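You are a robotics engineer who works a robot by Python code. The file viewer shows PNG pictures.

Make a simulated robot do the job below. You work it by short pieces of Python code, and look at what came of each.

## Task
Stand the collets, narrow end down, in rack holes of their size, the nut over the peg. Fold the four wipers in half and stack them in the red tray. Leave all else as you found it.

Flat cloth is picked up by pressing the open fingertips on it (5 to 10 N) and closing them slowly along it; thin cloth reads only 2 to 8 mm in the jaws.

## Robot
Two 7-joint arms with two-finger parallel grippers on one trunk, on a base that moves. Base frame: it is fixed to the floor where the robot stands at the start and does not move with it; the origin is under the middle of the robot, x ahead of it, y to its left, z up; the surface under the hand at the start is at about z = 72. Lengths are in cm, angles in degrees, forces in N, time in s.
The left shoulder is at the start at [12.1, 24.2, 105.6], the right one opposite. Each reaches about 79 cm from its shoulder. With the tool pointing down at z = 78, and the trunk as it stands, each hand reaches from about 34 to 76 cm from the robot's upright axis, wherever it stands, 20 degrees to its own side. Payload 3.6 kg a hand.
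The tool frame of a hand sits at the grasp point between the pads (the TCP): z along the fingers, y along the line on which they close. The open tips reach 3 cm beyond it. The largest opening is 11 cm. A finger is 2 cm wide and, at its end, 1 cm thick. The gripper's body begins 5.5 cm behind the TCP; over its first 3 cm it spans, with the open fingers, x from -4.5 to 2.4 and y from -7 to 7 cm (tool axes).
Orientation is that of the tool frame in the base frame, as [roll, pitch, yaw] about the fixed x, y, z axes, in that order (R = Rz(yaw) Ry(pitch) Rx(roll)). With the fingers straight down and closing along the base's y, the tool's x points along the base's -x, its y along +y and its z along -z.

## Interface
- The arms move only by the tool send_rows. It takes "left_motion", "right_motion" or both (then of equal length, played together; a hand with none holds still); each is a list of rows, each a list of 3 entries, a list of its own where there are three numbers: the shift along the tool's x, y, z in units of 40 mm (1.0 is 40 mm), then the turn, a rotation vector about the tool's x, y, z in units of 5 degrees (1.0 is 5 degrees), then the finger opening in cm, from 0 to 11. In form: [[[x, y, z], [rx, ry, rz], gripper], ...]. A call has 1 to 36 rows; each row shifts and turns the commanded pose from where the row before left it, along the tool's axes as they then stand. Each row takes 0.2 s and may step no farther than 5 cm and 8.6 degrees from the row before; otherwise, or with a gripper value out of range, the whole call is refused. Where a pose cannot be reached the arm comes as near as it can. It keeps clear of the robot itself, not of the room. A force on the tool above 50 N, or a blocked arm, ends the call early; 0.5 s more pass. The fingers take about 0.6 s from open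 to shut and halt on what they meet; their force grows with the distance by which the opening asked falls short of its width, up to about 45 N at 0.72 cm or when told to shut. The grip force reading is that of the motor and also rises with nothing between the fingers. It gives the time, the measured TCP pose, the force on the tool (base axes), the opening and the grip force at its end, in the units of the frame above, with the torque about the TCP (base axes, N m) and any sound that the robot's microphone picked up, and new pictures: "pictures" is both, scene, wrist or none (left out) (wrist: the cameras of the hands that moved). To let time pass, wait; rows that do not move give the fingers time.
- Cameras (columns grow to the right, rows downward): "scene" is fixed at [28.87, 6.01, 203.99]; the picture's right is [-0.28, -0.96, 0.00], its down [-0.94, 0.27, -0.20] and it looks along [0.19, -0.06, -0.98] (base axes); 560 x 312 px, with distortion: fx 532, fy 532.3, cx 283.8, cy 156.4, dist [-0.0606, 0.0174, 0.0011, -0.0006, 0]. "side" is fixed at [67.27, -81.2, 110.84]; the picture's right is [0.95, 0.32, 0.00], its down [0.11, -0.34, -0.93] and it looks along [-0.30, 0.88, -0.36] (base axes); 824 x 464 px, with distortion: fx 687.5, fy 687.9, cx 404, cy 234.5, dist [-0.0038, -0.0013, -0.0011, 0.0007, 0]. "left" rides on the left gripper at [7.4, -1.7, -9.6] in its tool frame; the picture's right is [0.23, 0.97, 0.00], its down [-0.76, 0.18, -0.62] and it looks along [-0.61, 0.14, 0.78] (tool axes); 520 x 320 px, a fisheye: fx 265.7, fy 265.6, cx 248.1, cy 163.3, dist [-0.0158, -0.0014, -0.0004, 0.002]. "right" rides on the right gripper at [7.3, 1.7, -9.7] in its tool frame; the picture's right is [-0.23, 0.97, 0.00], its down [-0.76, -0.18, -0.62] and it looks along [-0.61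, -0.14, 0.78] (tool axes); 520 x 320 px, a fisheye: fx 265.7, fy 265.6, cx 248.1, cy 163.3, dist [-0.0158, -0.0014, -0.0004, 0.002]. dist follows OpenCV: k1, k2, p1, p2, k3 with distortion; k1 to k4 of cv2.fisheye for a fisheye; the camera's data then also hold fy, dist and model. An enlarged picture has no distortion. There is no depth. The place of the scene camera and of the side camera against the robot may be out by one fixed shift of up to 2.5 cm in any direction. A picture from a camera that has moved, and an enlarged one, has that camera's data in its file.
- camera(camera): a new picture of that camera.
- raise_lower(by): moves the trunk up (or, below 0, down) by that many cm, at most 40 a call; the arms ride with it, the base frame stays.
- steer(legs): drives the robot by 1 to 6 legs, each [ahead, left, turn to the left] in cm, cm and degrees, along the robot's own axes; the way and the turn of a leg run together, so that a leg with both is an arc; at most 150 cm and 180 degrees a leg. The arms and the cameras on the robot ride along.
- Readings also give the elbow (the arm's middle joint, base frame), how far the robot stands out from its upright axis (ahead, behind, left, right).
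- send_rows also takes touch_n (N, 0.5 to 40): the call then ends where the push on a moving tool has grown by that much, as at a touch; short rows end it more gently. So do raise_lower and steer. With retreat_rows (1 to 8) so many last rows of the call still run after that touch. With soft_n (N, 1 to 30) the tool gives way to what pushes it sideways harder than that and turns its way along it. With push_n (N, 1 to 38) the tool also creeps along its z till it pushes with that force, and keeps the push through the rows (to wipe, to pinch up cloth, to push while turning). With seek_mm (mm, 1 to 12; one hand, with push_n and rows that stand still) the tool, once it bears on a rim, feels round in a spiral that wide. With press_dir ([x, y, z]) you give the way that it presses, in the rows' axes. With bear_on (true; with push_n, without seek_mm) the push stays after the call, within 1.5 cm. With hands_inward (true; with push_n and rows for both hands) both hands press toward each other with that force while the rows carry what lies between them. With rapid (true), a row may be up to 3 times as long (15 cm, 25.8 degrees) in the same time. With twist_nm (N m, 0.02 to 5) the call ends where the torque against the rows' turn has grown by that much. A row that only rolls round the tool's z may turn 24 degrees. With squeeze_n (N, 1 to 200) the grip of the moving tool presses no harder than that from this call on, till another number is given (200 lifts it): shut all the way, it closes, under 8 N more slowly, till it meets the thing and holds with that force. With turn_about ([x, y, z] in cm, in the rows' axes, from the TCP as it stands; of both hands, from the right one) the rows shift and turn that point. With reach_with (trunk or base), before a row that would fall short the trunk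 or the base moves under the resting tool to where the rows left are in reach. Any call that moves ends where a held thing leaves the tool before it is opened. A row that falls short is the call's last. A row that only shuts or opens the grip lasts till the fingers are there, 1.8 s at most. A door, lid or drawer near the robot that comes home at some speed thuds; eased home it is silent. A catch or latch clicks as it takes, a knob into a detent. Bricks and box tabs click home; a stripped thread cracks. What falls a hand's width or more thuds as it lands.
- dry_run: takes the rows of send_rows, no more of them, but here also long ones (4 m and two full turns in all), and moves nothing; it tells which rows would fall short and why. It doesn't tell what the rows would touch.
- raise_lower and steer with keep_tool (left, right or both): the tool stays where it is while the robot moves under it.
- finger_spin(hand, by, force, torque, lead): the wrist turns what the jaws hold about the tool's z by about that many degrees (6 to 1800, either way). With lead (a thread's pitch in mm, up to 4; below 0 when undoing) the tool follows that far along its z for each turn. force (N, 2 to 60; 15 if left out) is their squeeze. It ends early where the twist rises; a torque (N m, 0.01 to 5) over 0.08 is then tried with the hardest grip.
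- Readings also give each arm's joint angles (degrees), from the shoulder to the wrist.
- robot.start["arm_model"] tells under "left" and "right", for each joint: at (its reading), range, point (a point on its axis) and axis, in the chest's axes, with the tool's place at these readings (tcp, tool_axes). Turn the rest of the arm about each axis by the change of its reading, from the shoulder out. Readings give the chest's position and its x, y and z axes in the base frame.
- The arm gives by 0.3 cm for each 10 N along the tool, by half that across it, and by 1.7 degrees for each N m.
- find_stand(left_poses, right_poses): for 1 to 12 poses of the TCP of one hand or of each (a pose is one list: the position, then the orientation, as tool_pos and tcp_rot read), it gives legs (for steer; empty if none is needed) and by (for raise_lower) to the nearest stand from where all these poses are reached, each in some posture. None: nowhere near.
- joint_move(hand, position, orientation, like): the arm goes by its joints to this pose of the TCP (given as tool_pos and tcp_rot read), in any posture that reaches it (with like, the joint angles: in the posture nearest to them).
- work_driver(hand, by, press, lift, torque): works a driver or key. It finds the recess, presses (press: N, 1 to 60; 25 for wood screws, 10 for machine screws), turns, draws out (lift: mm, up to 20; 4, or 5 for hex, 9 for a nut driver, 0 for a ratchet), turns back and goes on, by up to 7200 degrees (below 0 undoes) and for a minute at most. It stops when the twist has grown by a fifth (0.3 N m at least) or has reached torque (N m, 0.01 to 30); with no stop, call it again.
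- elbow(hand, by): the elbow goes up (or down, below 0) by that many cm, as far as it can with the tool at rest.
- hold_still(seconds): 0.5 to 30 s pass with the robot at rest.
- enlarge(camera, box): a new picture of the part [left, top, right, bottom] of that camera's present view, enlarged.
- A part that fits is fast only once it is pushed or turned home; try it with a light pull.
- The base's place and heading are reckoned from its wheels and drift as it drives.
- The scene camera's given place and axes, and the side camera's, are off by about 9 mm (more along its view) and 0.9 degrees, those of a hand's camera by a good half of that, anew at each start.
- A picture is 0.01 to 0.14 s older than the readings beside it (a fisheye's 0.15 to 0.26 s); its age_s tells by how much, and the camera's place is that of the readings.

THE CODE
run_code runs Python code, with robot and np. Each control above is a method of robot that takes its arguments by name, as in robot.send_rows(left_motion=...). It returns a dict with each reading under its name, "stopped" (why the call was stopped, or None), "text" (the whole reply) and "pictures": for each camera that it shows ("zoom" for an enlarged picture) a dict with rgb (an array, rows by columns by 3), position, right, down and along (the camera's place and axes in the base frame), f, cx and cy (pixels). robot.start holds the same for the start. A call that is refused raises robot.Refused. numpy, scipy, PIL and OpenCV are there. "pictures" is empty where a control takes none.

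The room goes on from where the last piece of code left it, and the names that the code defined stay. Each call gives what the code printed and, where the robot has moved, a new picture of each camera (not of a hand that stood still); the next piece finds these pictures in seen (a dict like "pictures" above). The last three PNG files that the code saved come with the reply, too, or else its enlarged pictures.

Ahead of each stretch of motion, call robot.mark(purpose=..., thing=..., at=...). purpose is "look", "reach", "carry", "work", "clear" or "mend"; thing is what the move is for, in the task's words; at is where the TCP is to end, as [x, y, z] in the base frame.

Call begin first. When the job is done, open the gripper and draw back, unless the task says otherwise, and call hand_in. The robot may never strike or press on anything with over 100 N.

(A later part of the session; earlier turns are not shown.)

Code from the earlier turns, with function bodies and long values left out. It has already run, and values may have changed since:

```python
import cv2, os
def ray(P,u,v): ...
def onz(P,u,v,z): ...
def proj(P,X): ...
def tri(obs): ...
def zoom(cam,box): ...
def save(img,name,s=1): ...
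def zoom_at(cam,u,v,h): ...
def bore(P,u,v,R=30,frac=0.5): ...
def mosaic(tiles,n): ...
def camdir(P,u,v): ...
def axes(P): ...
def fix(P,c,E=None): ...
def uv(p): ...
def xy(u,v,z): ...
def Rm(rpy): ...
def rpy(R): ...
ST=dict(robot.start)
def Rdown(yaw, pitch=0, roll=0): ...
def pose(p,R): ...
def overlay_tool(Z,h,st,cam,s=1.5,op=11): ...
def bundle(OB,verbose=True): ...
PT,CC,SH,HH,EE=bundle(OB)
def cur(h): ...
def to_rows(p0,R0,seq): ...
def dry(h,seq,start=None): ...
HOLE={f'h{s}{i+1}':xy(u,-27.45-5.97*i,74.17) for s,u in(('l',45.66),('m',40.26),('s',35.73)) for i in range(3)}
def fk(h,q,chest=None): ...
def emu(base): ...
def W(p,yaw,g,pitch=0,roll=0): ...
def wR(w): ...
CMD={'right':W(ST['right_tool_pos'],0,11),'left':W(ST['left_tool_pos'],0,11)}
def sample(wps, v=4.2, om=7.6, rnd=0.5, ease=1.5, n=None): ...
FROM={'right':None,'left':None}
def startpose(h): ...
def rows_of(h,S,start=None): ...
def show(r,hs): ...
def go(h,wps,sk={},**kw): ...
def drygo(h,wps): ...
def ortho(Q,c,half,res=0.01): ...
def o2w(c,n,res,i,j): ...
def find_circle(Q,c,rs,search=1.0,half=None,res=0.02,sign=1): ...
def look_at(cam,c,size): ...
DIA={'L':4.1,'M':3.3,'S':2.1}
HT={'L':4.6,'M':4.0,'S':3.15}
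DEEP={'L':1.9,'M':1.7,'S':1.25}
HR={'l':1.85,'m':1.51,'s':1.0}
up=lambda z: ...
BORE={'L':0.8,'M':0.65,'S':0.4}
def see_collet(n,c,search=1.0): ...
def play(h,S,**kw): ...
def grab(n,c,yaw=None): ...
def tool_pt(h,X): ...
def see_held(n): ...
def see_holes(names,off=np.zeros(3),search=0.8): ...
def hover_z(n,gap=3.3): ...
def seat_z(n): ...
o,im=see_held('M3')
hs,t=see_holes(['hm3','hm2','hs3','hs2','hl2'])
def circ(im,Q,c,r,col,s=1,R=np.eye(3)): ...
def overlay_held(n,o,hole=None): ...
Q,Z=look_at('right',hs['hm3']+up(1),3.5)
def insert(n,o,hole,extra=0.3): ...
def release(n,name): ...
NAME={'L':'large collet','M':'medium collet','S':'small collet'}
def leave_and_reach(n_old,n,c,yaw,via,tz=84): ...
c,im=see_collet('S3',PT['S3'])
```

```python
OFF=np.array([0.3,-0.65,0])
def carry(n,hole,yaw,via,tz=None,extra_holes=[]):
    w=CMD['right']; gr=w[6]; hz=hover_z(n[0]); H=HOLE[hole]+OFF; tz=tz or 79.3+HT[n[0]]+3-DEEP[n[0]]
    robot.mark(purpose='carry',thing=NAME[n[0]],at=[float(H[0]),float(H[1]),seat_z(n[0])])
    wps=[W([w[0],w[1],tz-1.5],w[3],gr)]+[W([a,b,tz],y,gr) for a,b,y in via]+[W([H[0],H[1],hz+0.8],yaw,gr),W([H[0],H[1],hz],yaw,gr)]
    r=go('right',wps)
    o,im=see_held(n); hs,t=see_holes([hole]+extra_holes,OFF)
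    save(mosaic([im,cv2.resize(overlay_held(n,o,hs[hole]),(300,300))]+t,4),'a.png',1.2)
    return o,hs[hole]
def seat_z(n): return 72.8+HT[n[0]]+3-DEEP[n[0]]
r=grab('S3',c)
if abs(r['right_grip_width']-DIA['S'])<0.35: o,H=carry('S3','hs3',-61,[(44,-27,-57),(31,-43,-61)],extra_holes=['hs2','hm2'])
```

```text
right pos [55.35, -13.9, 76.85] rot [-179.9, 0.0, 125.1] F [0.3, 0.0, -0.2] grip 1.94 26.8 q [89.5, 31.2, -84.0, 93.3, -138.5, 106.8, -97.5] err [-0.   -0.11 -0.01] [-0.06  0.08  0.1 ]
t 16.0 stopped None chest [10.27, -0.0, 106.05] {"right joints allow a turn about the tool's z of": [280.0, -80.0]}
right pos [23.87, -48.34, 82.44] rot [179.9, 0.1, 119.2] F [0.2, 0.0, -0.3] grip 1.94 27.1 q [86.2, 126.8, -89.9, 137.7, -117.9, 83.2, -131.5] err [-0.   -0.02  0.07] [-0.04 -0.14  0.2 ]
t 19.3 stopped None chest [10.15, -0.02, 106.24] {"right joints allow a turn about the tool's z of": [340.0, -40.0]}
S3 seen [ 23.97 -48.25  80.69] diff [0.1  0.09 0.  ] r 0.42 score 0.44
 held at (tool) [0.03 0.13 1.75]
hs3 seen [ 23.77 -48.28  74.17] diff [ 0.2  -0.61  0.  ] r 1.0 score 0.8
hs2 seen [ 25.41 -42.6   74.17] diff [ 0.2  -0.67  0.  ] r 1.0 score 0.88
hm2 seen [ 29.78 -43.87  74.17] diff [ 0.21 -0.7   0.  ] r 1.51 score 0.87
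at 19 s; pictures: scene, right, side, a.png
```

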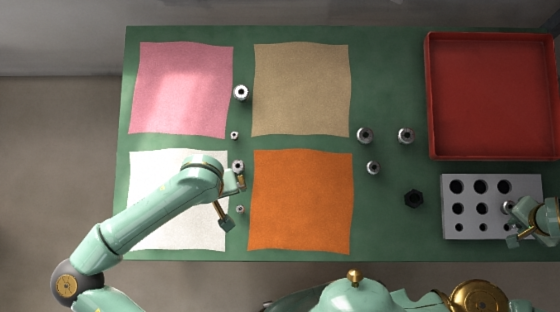

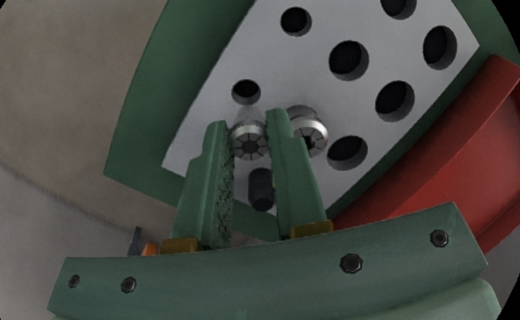

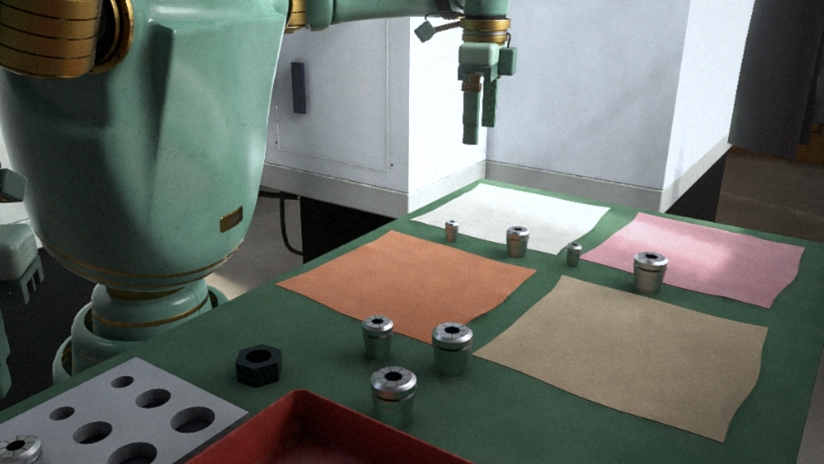

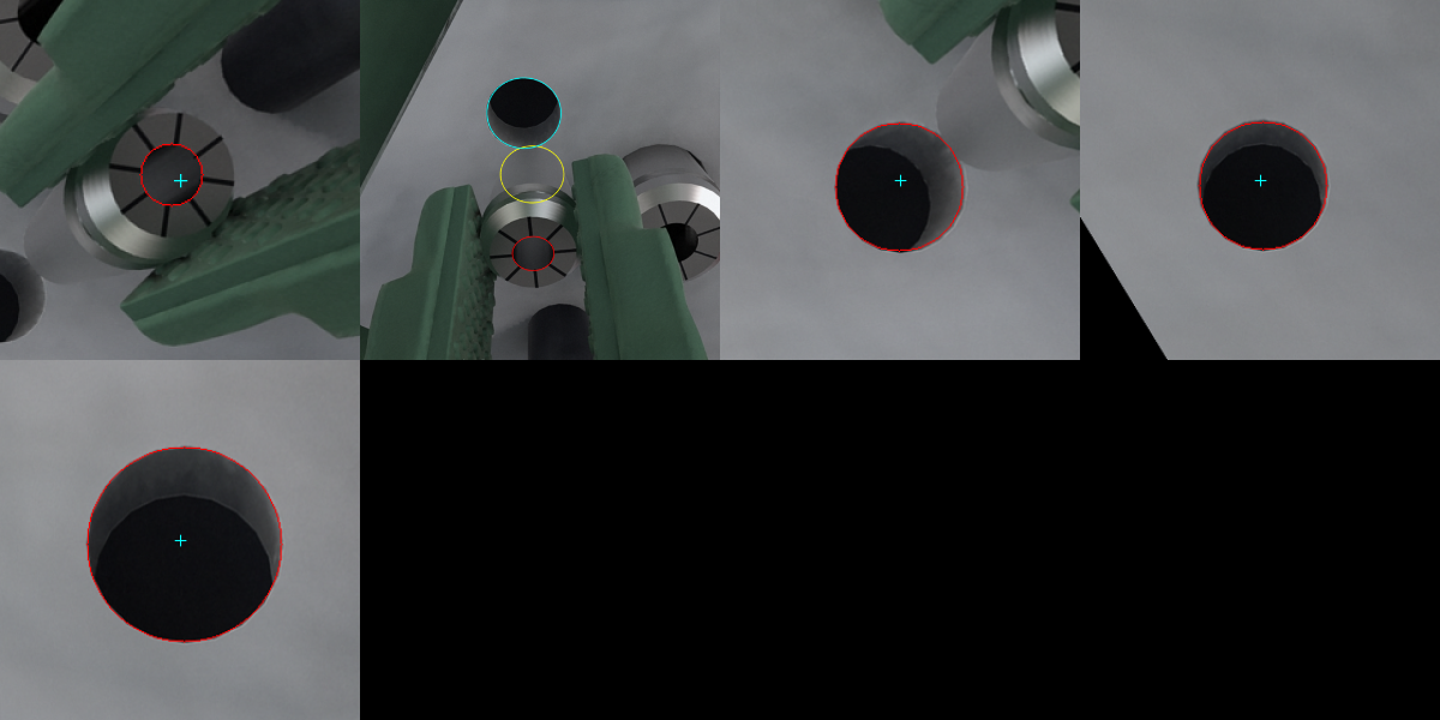

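```python
r=insert('S3',o,H)
Q,Z=look_at('right',H+up(1),3.5); save(Z,'b.png')
if abs(r['right_tool_pos'][2]-seat_z('S'))<0.3:
    r=leave_and_reach('S3','L3',PT['L3']+[0.3,-0.2,0],-61,[(38,-40,-61)])
    c,im=see_collet('L3',PT['L3']); save(im,'a.png')
```

```text
right pos [23.63, -48.35, 77.5] rot [179.9, 0.2, 119.2] F [0.3, -0.2, 0.2] grip 1.94 27.4 q [86.4, 123.0, -100.5, 135.5, -123.3, 74.3, -125.5] err [-0.04 -0.    0.1 ] [-0.13 -0.18  0.2 ]
t 22.9 stopped stopped in row 14 (right hand): the force on the tool changed by as much as was asked; the commanded pose now lies on the row's line, as far along as the tool got chest [10.22, -0.01, 106.1] {"right joints allow a turn about the tool's z of": [340.0, -50.0], 'stopped in row 14 (right hand)': "the force on the tool changed by as much as was asked; the commanded pose now lies on the row's line, as far along as the tool got"}
seat dz -0.20000000000000284
right pos [23.67, -48.37, 77.46] rot [179.9, 0.2, 119.2] F [0.1, -0.2, -0.1] grip 3.14 0.0 q [86.4, 122.9, -100.5, 135.4, -123.4, 74.3, -125.4] err [ 0.   -0.02 -0.04] [-0.13 -0.18  0.2 ]
t 23.2 stopped None chest [10.22, -0.01, 106.1] {'left_mean force': [-0.05, 0.13, -0.04], 'right_mean force': [0.17, -0.21, 0.16], "right joints allow a turn about the tool's z of": [340.0, -50.0]}
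right pos [51.99, -30.83, 82.21] rot [-179.7, 0.0, 118.9] F [0.1, -0.2, 0.1] grip 6.38 0.1 q [90.1, 59.1, -77.2, 106.1, -134.5, 111.5, -109.3] err [ 0.05 -0.03  0.05] [-0.15  0.26 -0.1 ]
t 25.8 stopped None chest [10.17, -0.02, 106.21] {"right joints allow a turn about the tool's z of": [300.0, -70.0]}
L3 seen [ 52.31 -30.74  76.56] diff [ 0.68 -0.14  0.  ] r 0.8 score 0.82
at 26 s; pictures: scene, right, side, b.png, a.png
```

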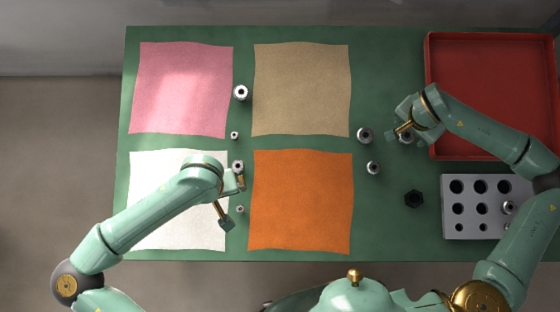

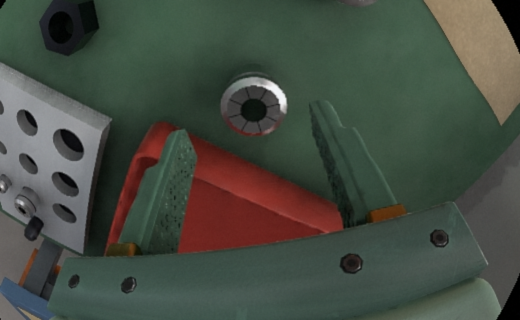

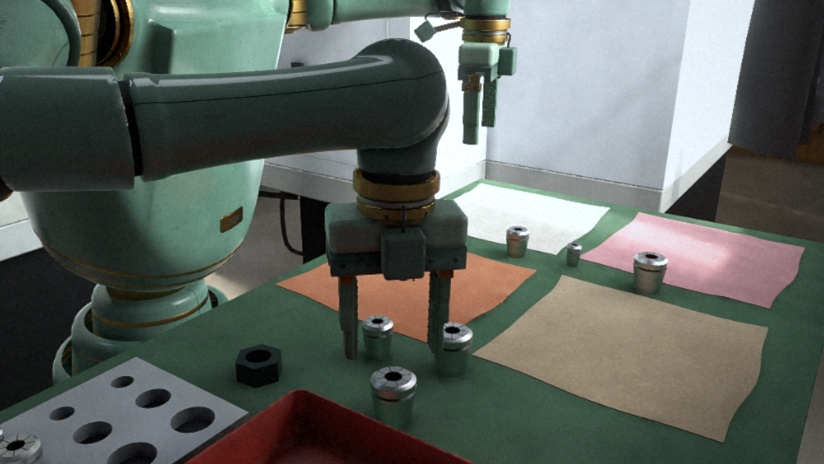

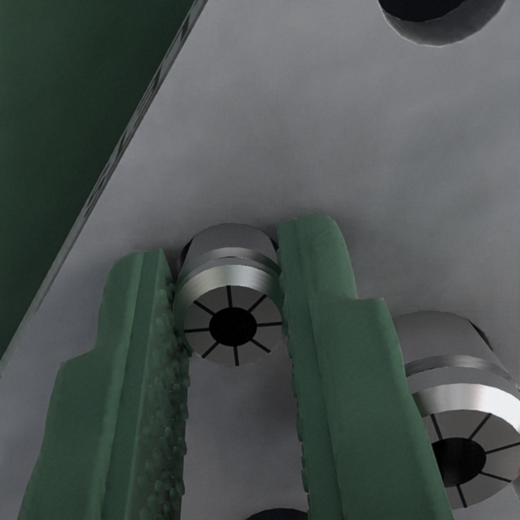

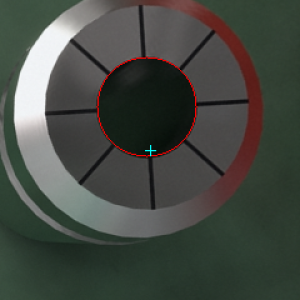

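```python
Zt2=zoom('scene',[410,20,560,175]); save(Zt2,'a.png',2)
Zt3=zoom('side',[230,370,390,464]); save(Zt3,'b.png',1.4)
Zt4=zoom('right',[90,105,350,260]); save(Zt4,'c.png',2)
```

```text
at 26 s; pictures: a.png, b.png, c.png
```

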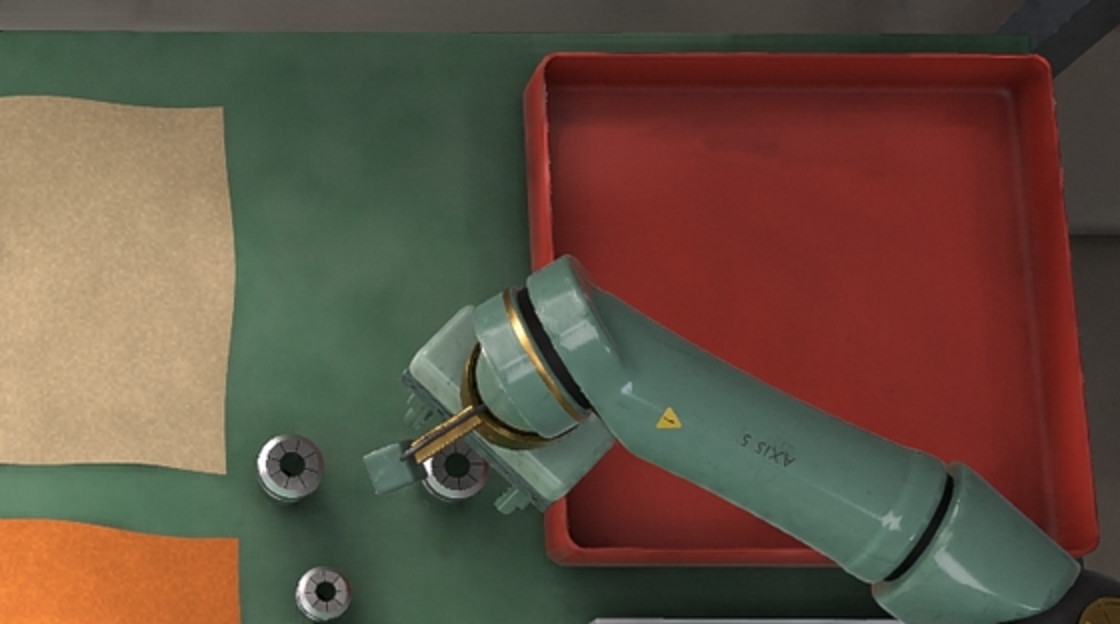

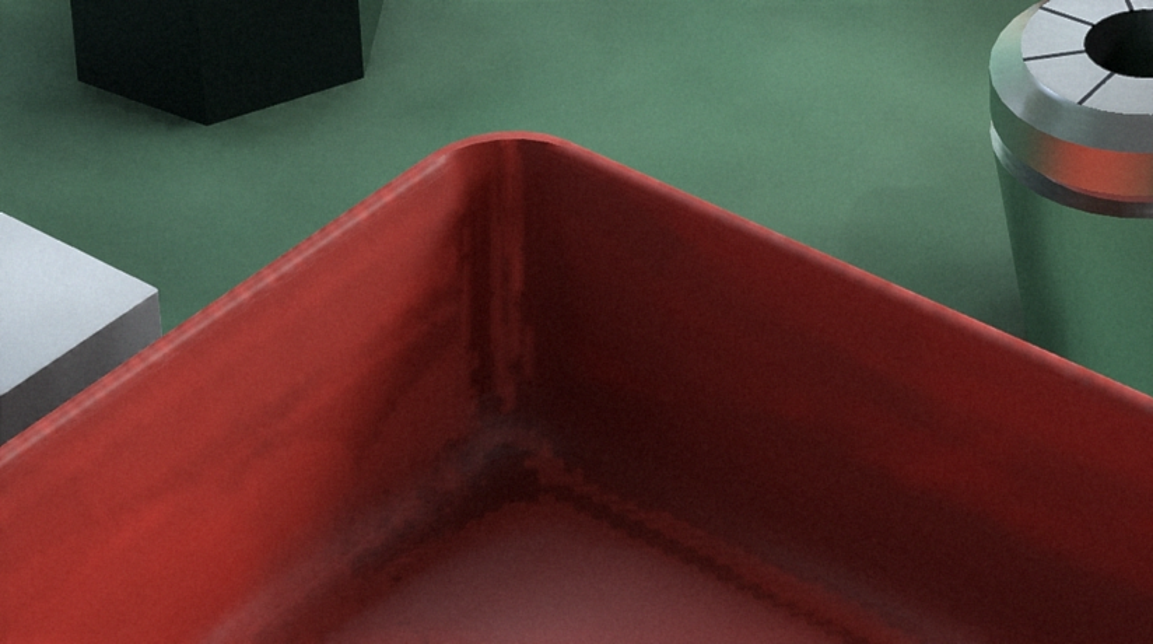

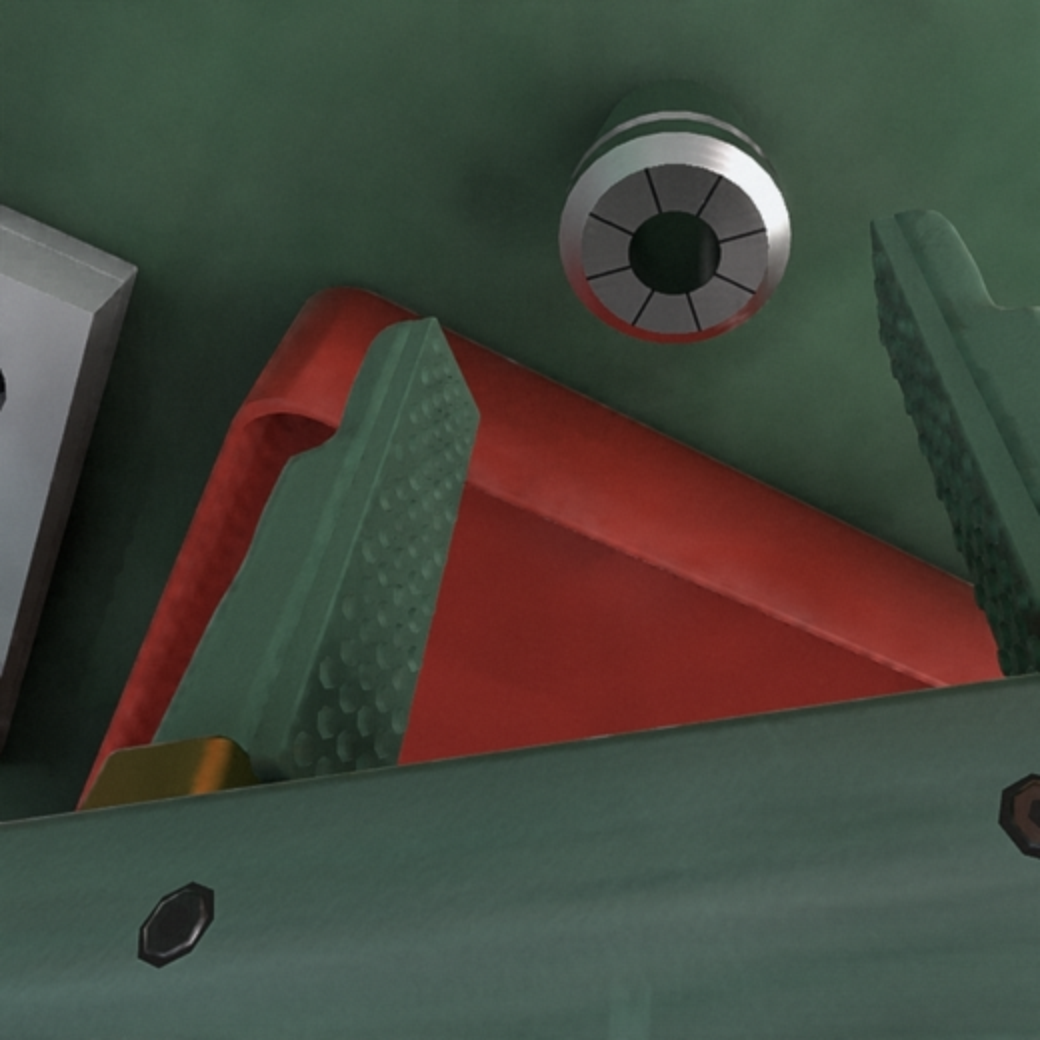

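```python
A,B,C_=fix(Zt2,'scene'),fix(Zt3,'side'),fix(Zt4,'right')
X,e=tri([(A,571/2,543/2),(B,510/1.4,136/1.4)]); print(uv(X),e)
X,e=tri([(A,571/2,543/2),(B,510/1.4,136/1.4),(C_,262/2,405/2)]); print(uv(X),e)
zr=X[2]
for q in [(548,56),(1045,58),(1096,548),(568,546),(800,54),(551,220),(1072,290),(700,546)]: print('rim',uv(onz(A,q[0]/2,q[1]/2,zr)))
for q in [(524,95),(546,560),(700,565),(1008,94),(800,92)]: print('floor',uv(onz(A,q[0]/2,q[1]/2,72.2)))
print(uv(onz(B,520/1.4,490/1.4,72.3)))
```

```text
[ 53.03 -21.94  76.9 ] [0.04, 0.04]
[ 53.23 -21.98  76.9 ] [0.22, 0.12, 0.31]
rim [ 84.88 -22.34  76.9 ]
rim [ 84.65 -54.12  76.9 ]
rim [ 52.63 -53.94  76.9 ]
rim [ 52.82 -21.77  76.9 ]
rim [ 84.97 -38.48  76.9 ]
rim [ 73.81 -21.91  76.9 ]
rim [ 69.1  -54.21  76.9 ]
rim [ 52.81 -29.82  76.9 ]
floor [ 84.28 -21.97  72.2 ]
floor [ 52.88 -21.68  72.2 ]
floor [ 52.54 -31.39  72.2 ]
floor [ 84.25 -53.97  72.2 ]
floor [ 84.43 -40.24  72.2 ]
[ 53.61 -22.67  72.3 ]
at 26 s; pictures: none, as the robot has not moved
```

```python
r=grab('L3',c)
if abs(r['right_grip_width']-DIA['L'])<0.35: o,H=carry('L3','hl3',-61,[(46,-36,-61),(37,-46.5,-61)],extra_holes=['hl2','hm2'])
```

```text
right pos [52.3, -30.73, 77.64] rot [179.9, 0.3, 119.0] F [0.4, -0.1, -0.1] grip 3.95 31.1 q [84.4, 57.8, -77.9, 103.9, -136.0, 104.5, -106.5] err [-0.01  0.01 -0.02] [-0.21 -0.23  0.  ]
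t 27.8 stopped None chest [10.19, -0.03, 106.2] {"right joints allow a turn about the tool's z of": [300.0, -70.0]}
right pos [33.37, -51.1, 83.14] rot [180.0, 0.1, 119.1] F [0.0, 0.1, -2.1] grip 3.95 32.1 q [87.0, 108.8, -82.5, 121.6, -118.1, 92.6, -133.6] err [-0.05 -0.06 -0.03] [-0.09 -0.05  0.1 ]
t 30.2 stopped None chest [10.19, -0.03, 106.17] {"right joints allow a turn about the tool's z of": [340.0, -40.0]}
L3 seen [ 33.47 -50.93  82.04] diff [0.1  0.17 0.  ] r 0.85 score 0.35
 held at (tool) [0.1  0.17 1.1 ]
hl3 seen [ 33.19 -51.17  74.17] diff [ 0.07 -0.78  0.  ] r 1.83 score 0.58
hl2 seen [ 34.84 -45.52  74.17] diff [ 0.08 -0.87  0.  ] r 1.83 score 0.86
hm2 seen [ 29.73 -44.04  74.17] diff [ 0.16 -0.87  0.  ] r 1.49 score 0.55
at 30 s; pictures: scene, right, side, a.png
```

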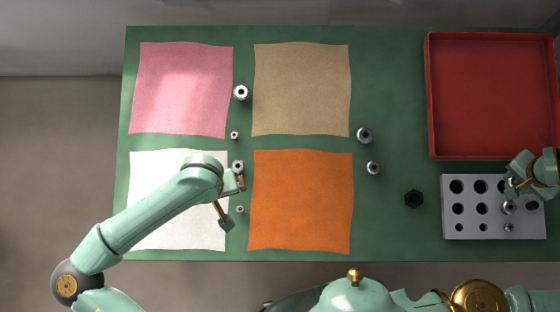

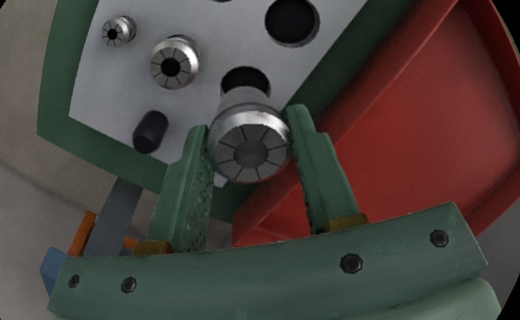

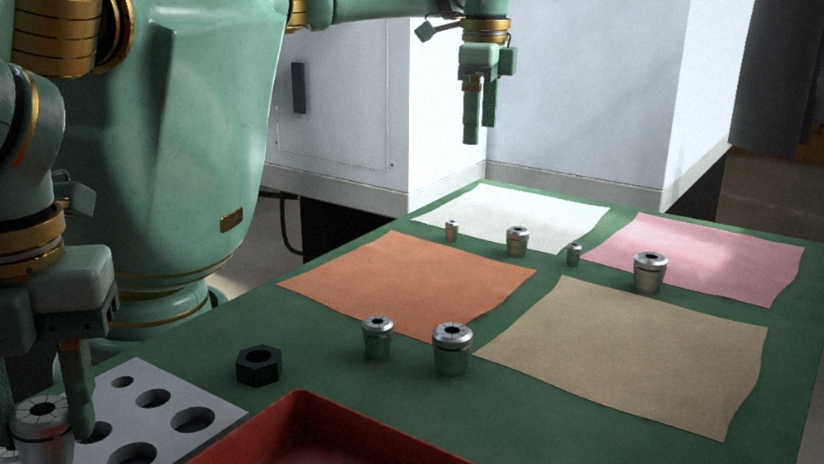

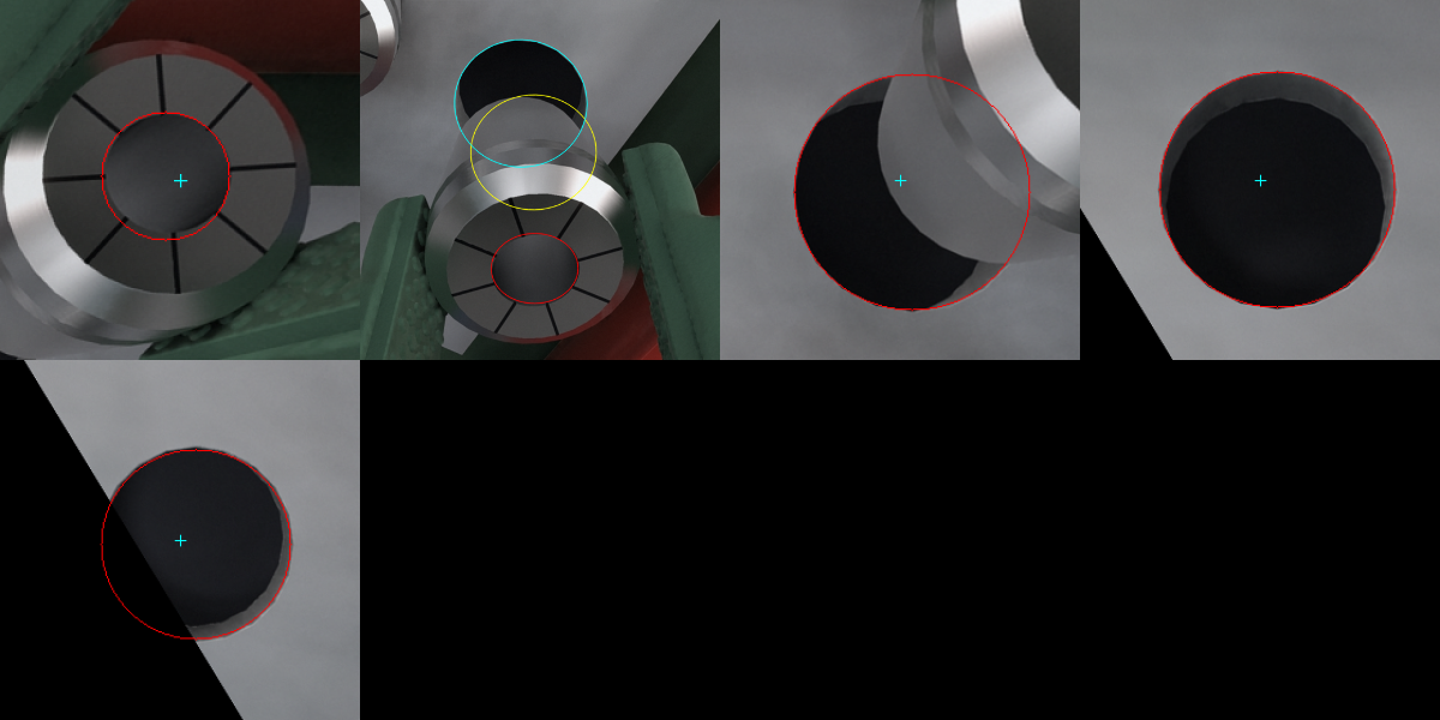

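```python
r=insert('L3',o,H,extra=0.5)
Q,Z=look_at('right',H+up(1.5),4); save(Z,'b.png')
if abs(r['right_tool_pos'][2]-seat_z('L'))<0.4:
    r=leave_and_reach('L3','L2',PT['L2']+[0.5,-0.1,0],-58,[(44,-36,-60)])
    c,im=see_collet('L2',PT['L2']); save(im,'a.png')
```

```text
right pos [33.13, -51.34, 79.61] rot [-179.9, 0.1, 119.1] F [0.2, 0.3, -0.9] grip 3.95 31.3 q [84.9, 107.4, -87.7, 120.2, -118.3, 84.4, -129.9] err [-0.01 -0.06  1.59] [-0.14  0.04  0.1 ]
t 32.6 stopped stopped in row 10 (right hand): the force on the tool changed by as much as was asked; the commanded pose now lies on the row's line, as far along as the tool got chest [10.17, -0.02, 106.17] {"right joints allow a turn about the tool's z of": [310.0, -40.0], 'stopped in row 10 (right hand)': "the force on the tool changed by as much as was asked; the commanded pose now lies on the row's line, as far along as the tool got"}
seat dz 1.1100000000000136
at 33 s; pictures: scene, right, side, b.png
```

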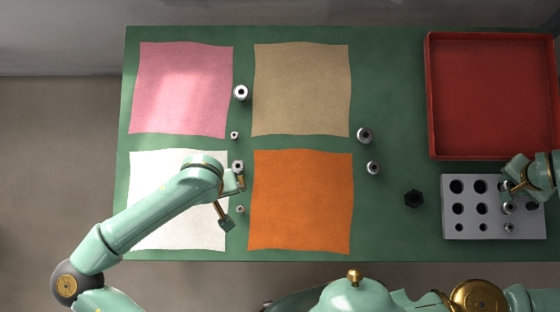

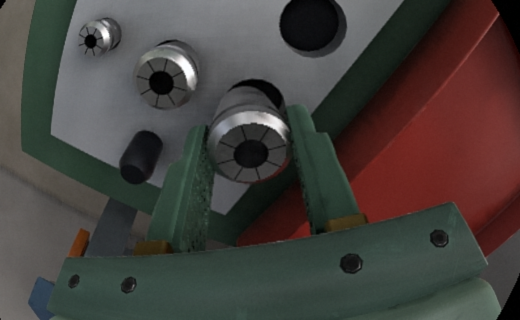

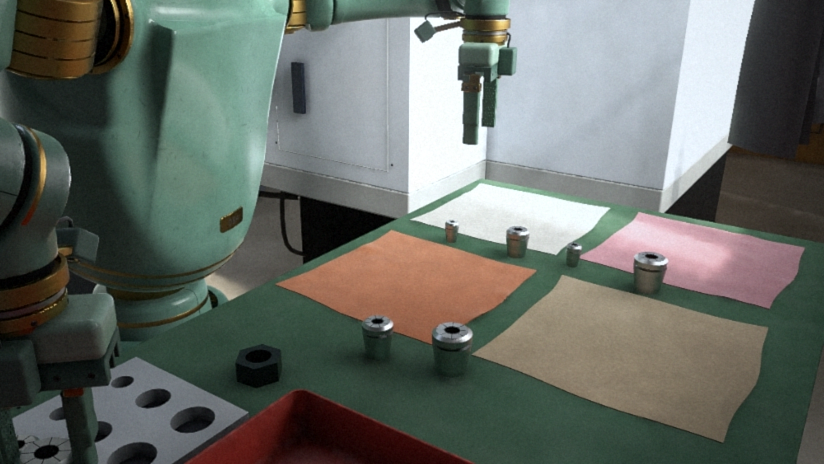

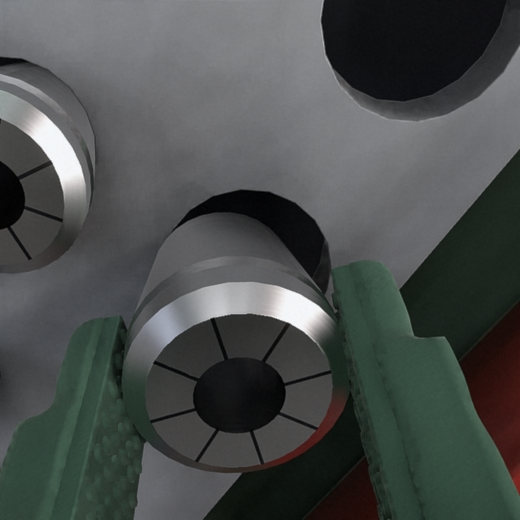

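```python
o2,im=see_held('L3'); hs,t=see_holes(['hl3','hl2'],OFF)
Q,Z=look_at('right',hs['hl3'],3.2)
cb,rb,s,im2=find_circle(Q,hs['hl3'],np.arange(1.35,1.56,.02),search=1.0,half=2.8,sign=-1); print(cb,rb,s,cb-hs['hl3'])
save(mosaic([im,cv2.resize(overlay_held('L3',o2,hs['hl3']),(300,300)),im2]+t,3),'a.png',1.4)
```

```text
L3 seen [ 33.27 -51.18  78.51] diff [0.14 0.16 0.  ] r 0.81 score 0.78
 held at (tool) [0.07 0.2  1.1 ]
hl3 seen [ 33.39 -50.96  74.17] diff [ 0.27 -0.57  0.  ] r 1.87 score 0.39
hl2 seen [ 35.06 -45.25  74.17] diff [ 0.3 -0.6  0. ] r 1.83 score 0.85
[ 32.97 -51.25  74.17] 1.5500000000000003 0.3027677536010742 [-0.42 -0.28  0.  ]
at 33 s; pictures: a.png
```

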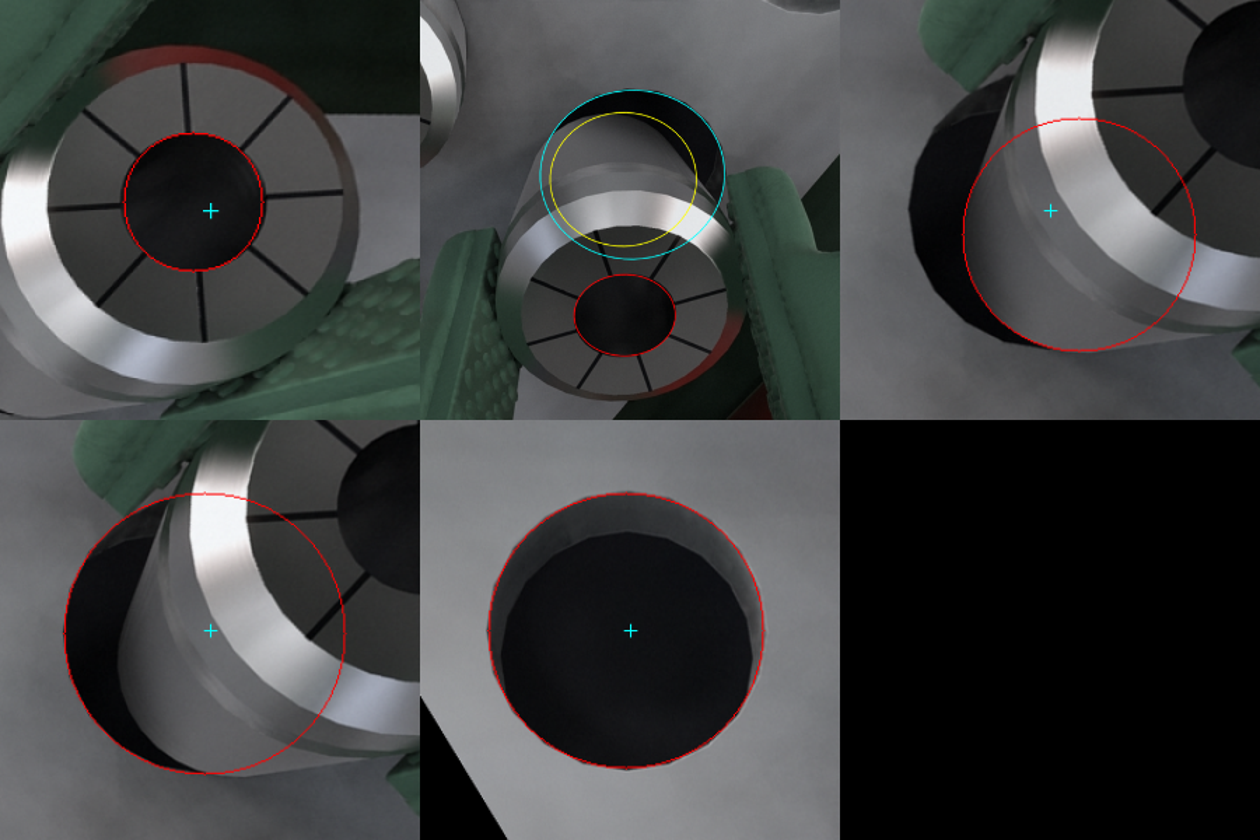

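```python
def settle(): r=robot.hold_still(seconds=0.5); ST.update(r); return r
w=CMD['right']; yaw,gr=w[3],w[6]
tgt=w[:3]+[0.3,0.27,0]; tgt[2]=seat_z('L')
robot.mark(purpose='mend',thing='large collet',at=list(map(float,tgt)))
S=[W(w[:3]+[0.1,0.1,0.25],yaw,gr),W([tgt[0],tgt[1],w[2]+0.25],yaw,gr)]+[W(tgt+up(z),yaw,gr) for z in (1.05,.75,.45,.2,0,-.2,-.4,-.6)]
r=play('right',np.array(S),touch_n=4); print(r['right_tool_pos'][2]-seat_z('L'))
if r['stopped']: CMD['right'][2]=r['right_tool_pos'][2]; FROM['right']=(CMD['right'][:3].copy(),wR(CMD['right']))
Q,Z=look_at('right',H+up(1.5),4); save(Z,'b.png')
```

```text
right pos [33.43, -51.08, 78.36] rot [-179.9, 0.1, 119.1] F [-0.1, 0.1, -1.0] grip 3.93 30.6 q [83.9, 106.0, -88.9, 119.6, -118.6, 82.0, -128.0] err [-0.01 -0.07  0.46] [-0.14  0.04  0.1 ]
t 35.0 stopped stopped in row 9 (right hand): the force on the tool changed by as much as was asked; the commanded pose now lies on the row's line, as far along as the tool got chest [10.18, -0.03, 106.18] {"right joints allow a turn about the tool's z of": [310.0, -40.0], 'stopped in row 9 (right hand)': "the force on the tool changed by as much as was asked; the commanded pose now lies on the row's line, as far along as the tool got"}
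-0.13999999999998636
at 35 s; pictures: scene, right, side, b.png
```

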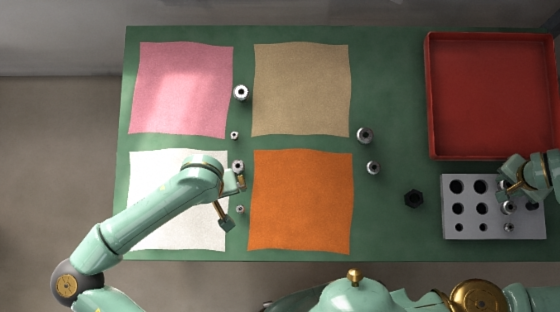

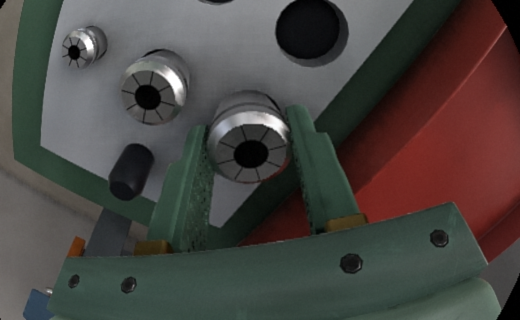

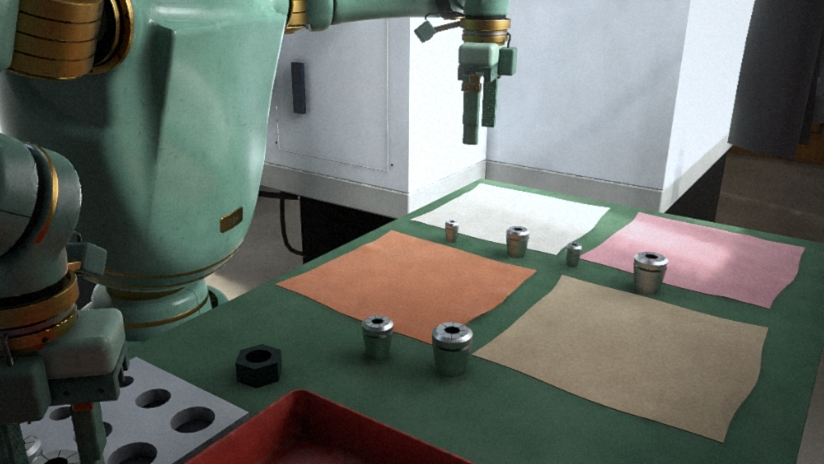

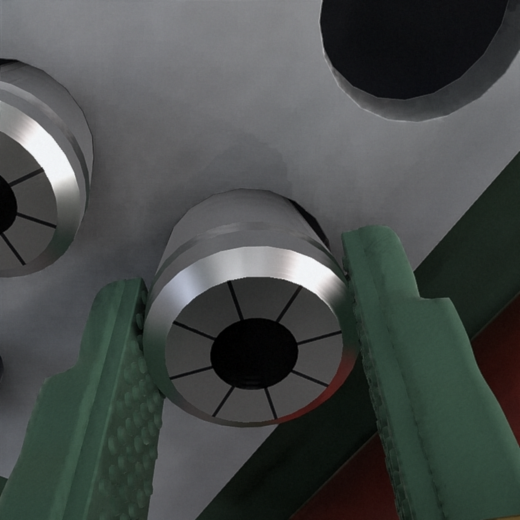

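```python
r=leave_and_reach('L3','L2',PT['L2']+[0.3,-0.15,0],-58,[(44,-36,-60)]); settle()
c,im=see_collet('L2',PT['L2']); save(im,'b.png')
FOOT={'L':1.5,'M':1.175,'S':0.73}
def see_foot(n,o):
    p,R=cur('right'); c=p+R@o-up(HT[n[0]]); Q,Z=look_at('right',c,3)
    best=None
    for sg in(-1,1):
        res=find_circle(Q,c,[FOOT[n[0]]],search=0.4,half=2.2,sign=sg)
        if best is None or res[2]>best[2]: best=res
    print(' foot-top (tool)',R.T@(best[0]-c),'score',round(best[2],2)); return R.T@(best[0]-c),best[3]
def carry(n,hole,yaw,via,tz=None,extra_holes=[]):
    w=CMD['right']; gr=w[6]; hz=hover_z(n[0],2.8); H=HOLE[hole]+OFF; tz=tz or 79.3+HT[n[0]]+3-DEEP[n[0]]
    robot.mark(purpose='carry',thing=NAME[n[0]],at=[float(H[0]),float(H[1]),seat_z(n[0])])
    wps=[W([w[0],w[1],tz-1.5],w[3],gr)]+[W([a,b,tz],y,gr) for a,b,y in via]+[W([H[0],H[1],tz-0.3],yaw,gr),W([H[0],H[1],hz],yaw,gr)]
    r=go('right',wps); settle()
    o,im=see_held(n); f,imf=see_foot(n,o); hs,t=see_holes([hole]+extra_holes,OFF)
    save(mosaic([im,imf,cv2.resize(overlay_held(n,o,hs[hole]),(300,300))]+t,4),'a.png',1.2)
    return o,hs[hole]
if np.linalg.norm(c-PT['L2'])<0.9:
    r=grab('L2',c)
    OFF=np.array([0.22,-0.68,0])
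    if abs(r['right_grip_width']-DIA['L'])<0.35: o,H=carry('L2','hl2',-61,[(46,-32,-60)],extra_holes=['hl1'])
```

```text
right pos [33.44, -51.07, 78.37] rot [-179.9, 0.0, 119.1] F [0.1, 0.0, 0.0] grip 5.15 0.0 q [83.9, 106.0, -88.9, 119.6, -118.5, 82.0, -128.0] err [ 0.   -0.06  0.01] [-0.05  0.09  0.1 ]
t 35.7 stopped None chest [10.18, -0.02, 106.18] {'left_mean force': [0.12, -0.09, -0.06], 'right_mean force': [0.15, 0.09, -0.4], "right joints allow a turn about the tool's z of": [310.0, -40.0]}
right pos [54.79, -21.06, 82.13] rot [180.0, 0.0, 122.1] F [0.3, 0.0, 0.1] grip 6.23 0.0 q [92.0, 42.8, -78.9, 99.9, -137.6, 113.9, -103.8] err [ 0.   -0.06 -0.03] [ 0.  -0.   0.1]
t 38.5 stopped None chest [10.16, -0.03, 106.27] {"right joints allow a turn about the tool's z of": [290.0, -80.0]}
L2 seen [ 54.92 -20.92  76.56] diff [ 0.43 -0.07  0.  ] r 0.8 score 0.83
right pos [54.93, -20.96, 77.64] rot [-179.9, -0.1, 122.0] F [-0.6, 0.1, 0.2] grip 3.99 35.2 q [87.0, 41.7, -79.8, 97.5, -139.0, 108.2, -102.0] err [ 0.01 -0.04 -0.02] [0.03 0.14 0.  ]
t 40.8 stopped None chest [10.17, -0.01, 106.26] {"right joints allow a turn about the tool's z of": [290.0, -80.0]}
right pos [34.97, -45.38, 82.66] rot [-179.8, 0.1, 119.1] F [0.0, 0.0, -1.8] grip 3.99 34.9 q [84.8, 102.7, -80.2, 128.4, -121.7, 94.0, -120.9] err [-0.01 -0.05 -0.01] [-0.18  0.13  0.1 ]
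t 43.4 stopped None chest [10.17, -0.03, 106.26] {"right joints allow a turn about the tool's z of": [300.0, -50.0]}
L2 seen [ 35.07 -45.23  81.59] diff [0.09 0.13 0.  ] r 0.83 score 0.37
 held at (tool) [0.07 0.14 1.1 ]
 foot-top (tool) [ 0.01 -0.   -0.  ] score 0.29
hl2 seen [ 35.1  -45.15  74.17] diff [ 0.34 -0.5   0.  ] r 1.85 score 0.59
hl1 seen [ 36.77 -39.44  74.17] diff [ 0.38 -0.53  0.  ] r 1.85 score 0.86
at 44 s; pictures: scene, right, side, b.png, a.png
```

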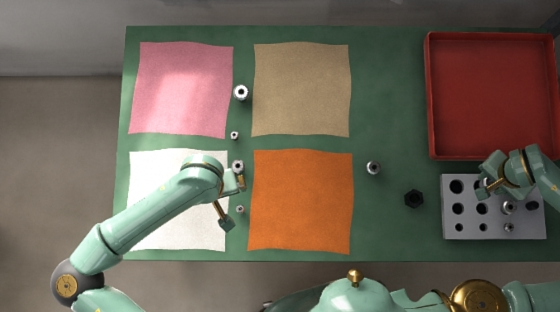

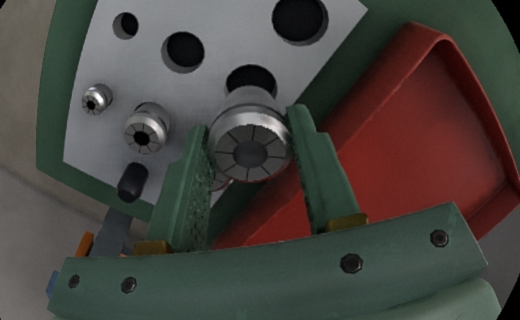

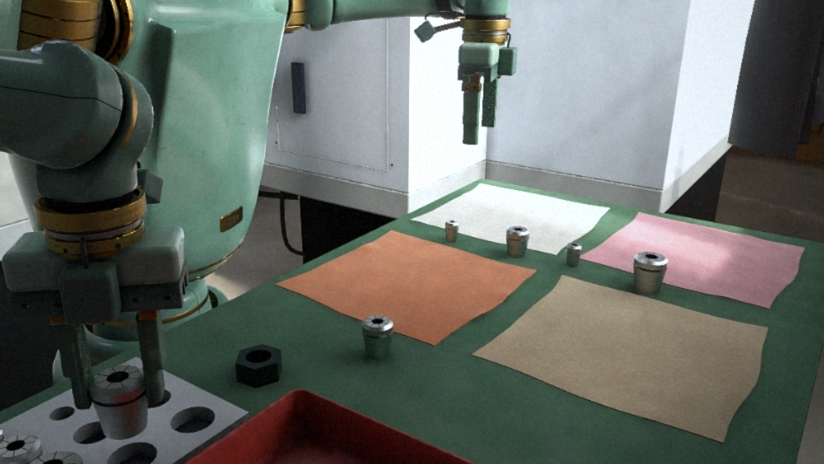

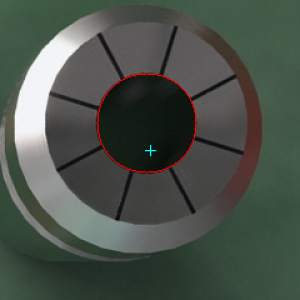

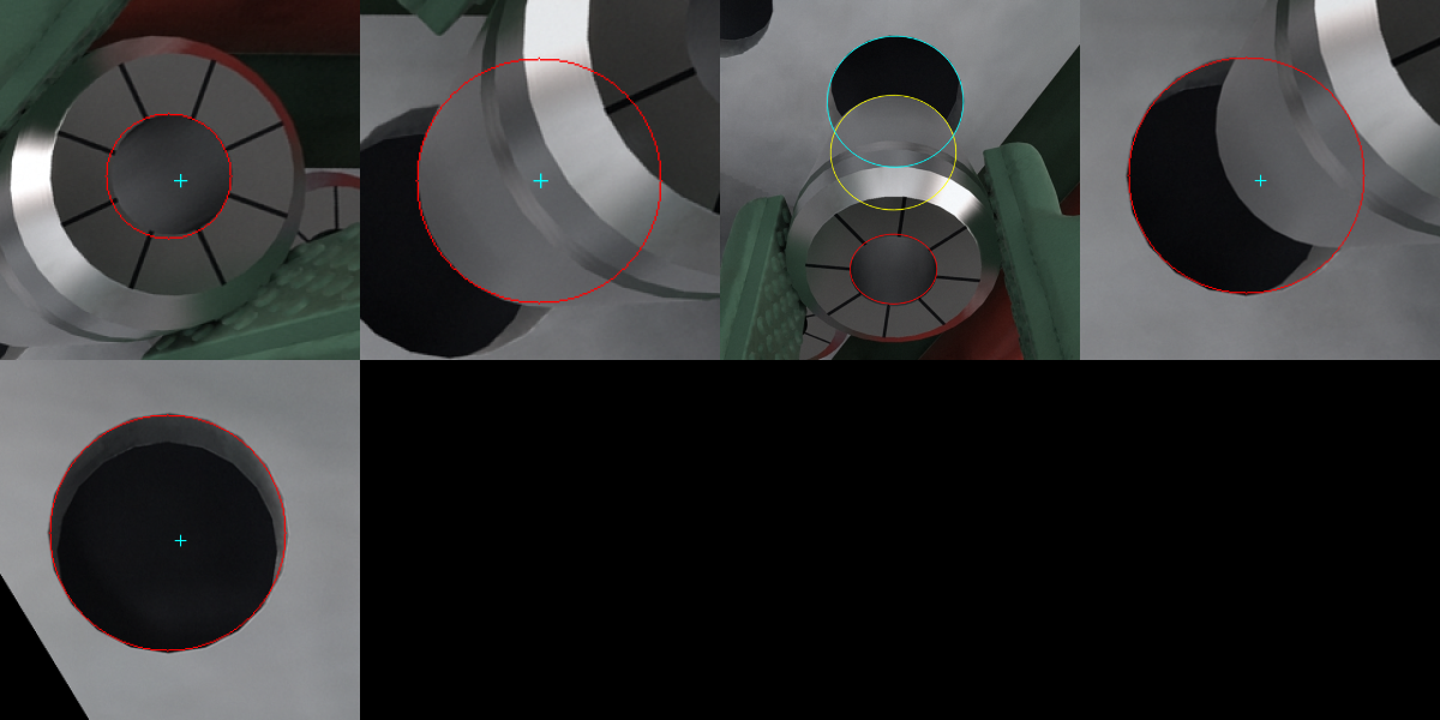

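```python
r=insert('L2',o,H,extra=0.5)
Q,Z=look_at('right',H+up(1.5),4); save(Z,'b.png')
OFF=np.array([0.3,-0.62,0])
if abs(r['right_tool_pos'][2]-seat_z('L'))<0.4:
    r=leave_and_reach('L2','M2',PT['M2']+[0.3,-0.1,0],-55,[(41,-32,-58)]); settle()
    c,im=see_collet('M2',PT['M2']); save(im,'c.png')
    if np.linalg.norm(c-PT['M2'])<0.9:
        r=grab('M2',c)
        if abs(r['right_grip_width']-DIA['M'])<0.35: o,H=carry('M2','hm2',-61,[(39,-33,-58)],extra_holes=['hm1'])
```

```text
right pos [35.05, -45.27, 78.37] rot [-179.8, 0.2, 119.1] F [-0.2, -0.2, -1.1] grip 3.99 35.6 q [81.0, 100.2, -85.2, 126.6, -123.5, 84.9, -115.6] err [ 0.04 -0.03  0.35] [-0.27  0.08  0.1 ]
t 47.3 stopped stopped in row 14 (right hand): the force on the tool changed by as much as was asked; the commanded pose now lies on the row's line, as far along as the tool got chest [10.15, -0.02, 106.26] {"right joints allow a turn about the tool's z of": [290.0, -60.0], 'stopped in row 14 (right hand)': "the force on the tool changed by as much as was asked; the commanded pose now lies on the row's line, as far along as the tool got"}
seat dz -0.12999999999998124
right pos [35.03, -45.26, 78.36] rot [-179.7, 0.1, 119.1] F [0.0, 0.2, -0.1] grip 5.09 0.0 q [80.9, 100.2, -85.2, 126.6, -123.5, 84.9, -115.6] err [ 0.02 -0.02 -0.01] [-0.23  0.21  0.1 ]
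t 48.0 stopped None chest [10.16, -0.02, 106.27] {'left_mean force': [0.17, -0.02, 0.0], 'right_mean force': [0.1, -0.03, -0.34], "right joints allow a turn about the tool's z of": [290.0, -60.0]}
right pos [46.75, -20.61, 81.74] rot [180.0, -0.1, 124.9] F [-0.1, -0.2, -0.2] grip 5.4 0.1 q [88.3, 50.1, -78.4, 119.6, -138.8, 114.6, -94.8] err [ 0.04  0.   -0.02] [ 0.08  0.06 -0.1 ]
t 50.4 stopped None chest [10.11, -0.01, 106.33] {"right joints allow a turn about the tool's z of": [280.0, -90.0]}
M2 seen [ 46.76 -20.54  75.96] diff [ 0.36 -0.03  0.  ] r 0.64 score 0.8
right pos [46.8, -20.56, 77.28] rot [-179.9, -0.3, 124.9] F [-0.8, -0.1, 1.3] grip 3.12 26.8 q [83.1, 49.3, -80.4, 117.2, -141.7, 108.8, -93.2] err [ 0.04 -0.02  0.02] [ 0.19  0.25 -0.1 ]
t 52.9 stopped None chest [10.1, 0.0, 106.33] {"right joints allow a turn about the tool's z of": [280.0, -90.0]}
right pos [29.79, -43.79, 82.32] rot [179.8, 0.1, 119.2] F [0.1, 0.3, -0.9] grip 3.12 27.0 q [81.4, 111.8, -81.9, 138.6, -120.9, 86.9, -116.3] err [-0.07  0.    0.05] [ 0.01 -0.22  0.2 ]
t 55.5 stopped None chest [10.1, -0.02, 106.33] {"right joints allow a turn about the tool's z of": [320.0, -60.0]}
M2 seen [ 29.95 -43.68  80.94] diff [0.1  0.11 0.  ] r 0.67 score 0.36
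 held at (tool) [0.04 0.14 1.3 ]
 foot-top (tool) [ 0.01 -0.08 -0.  ] score 0.29
hm2 seen [ 29.9  -43.64  74.17] diff [ 0.33 -0.47  0.  ] r 1.51 score 0.59
hm1 seen [ 31.56 -37.95  74.17] diff [ 0.36 -0.52  0.  ] r 1.51 score 0.87
at 56 s; pictures: scene, right, side, b.png, c.png, a.png
```

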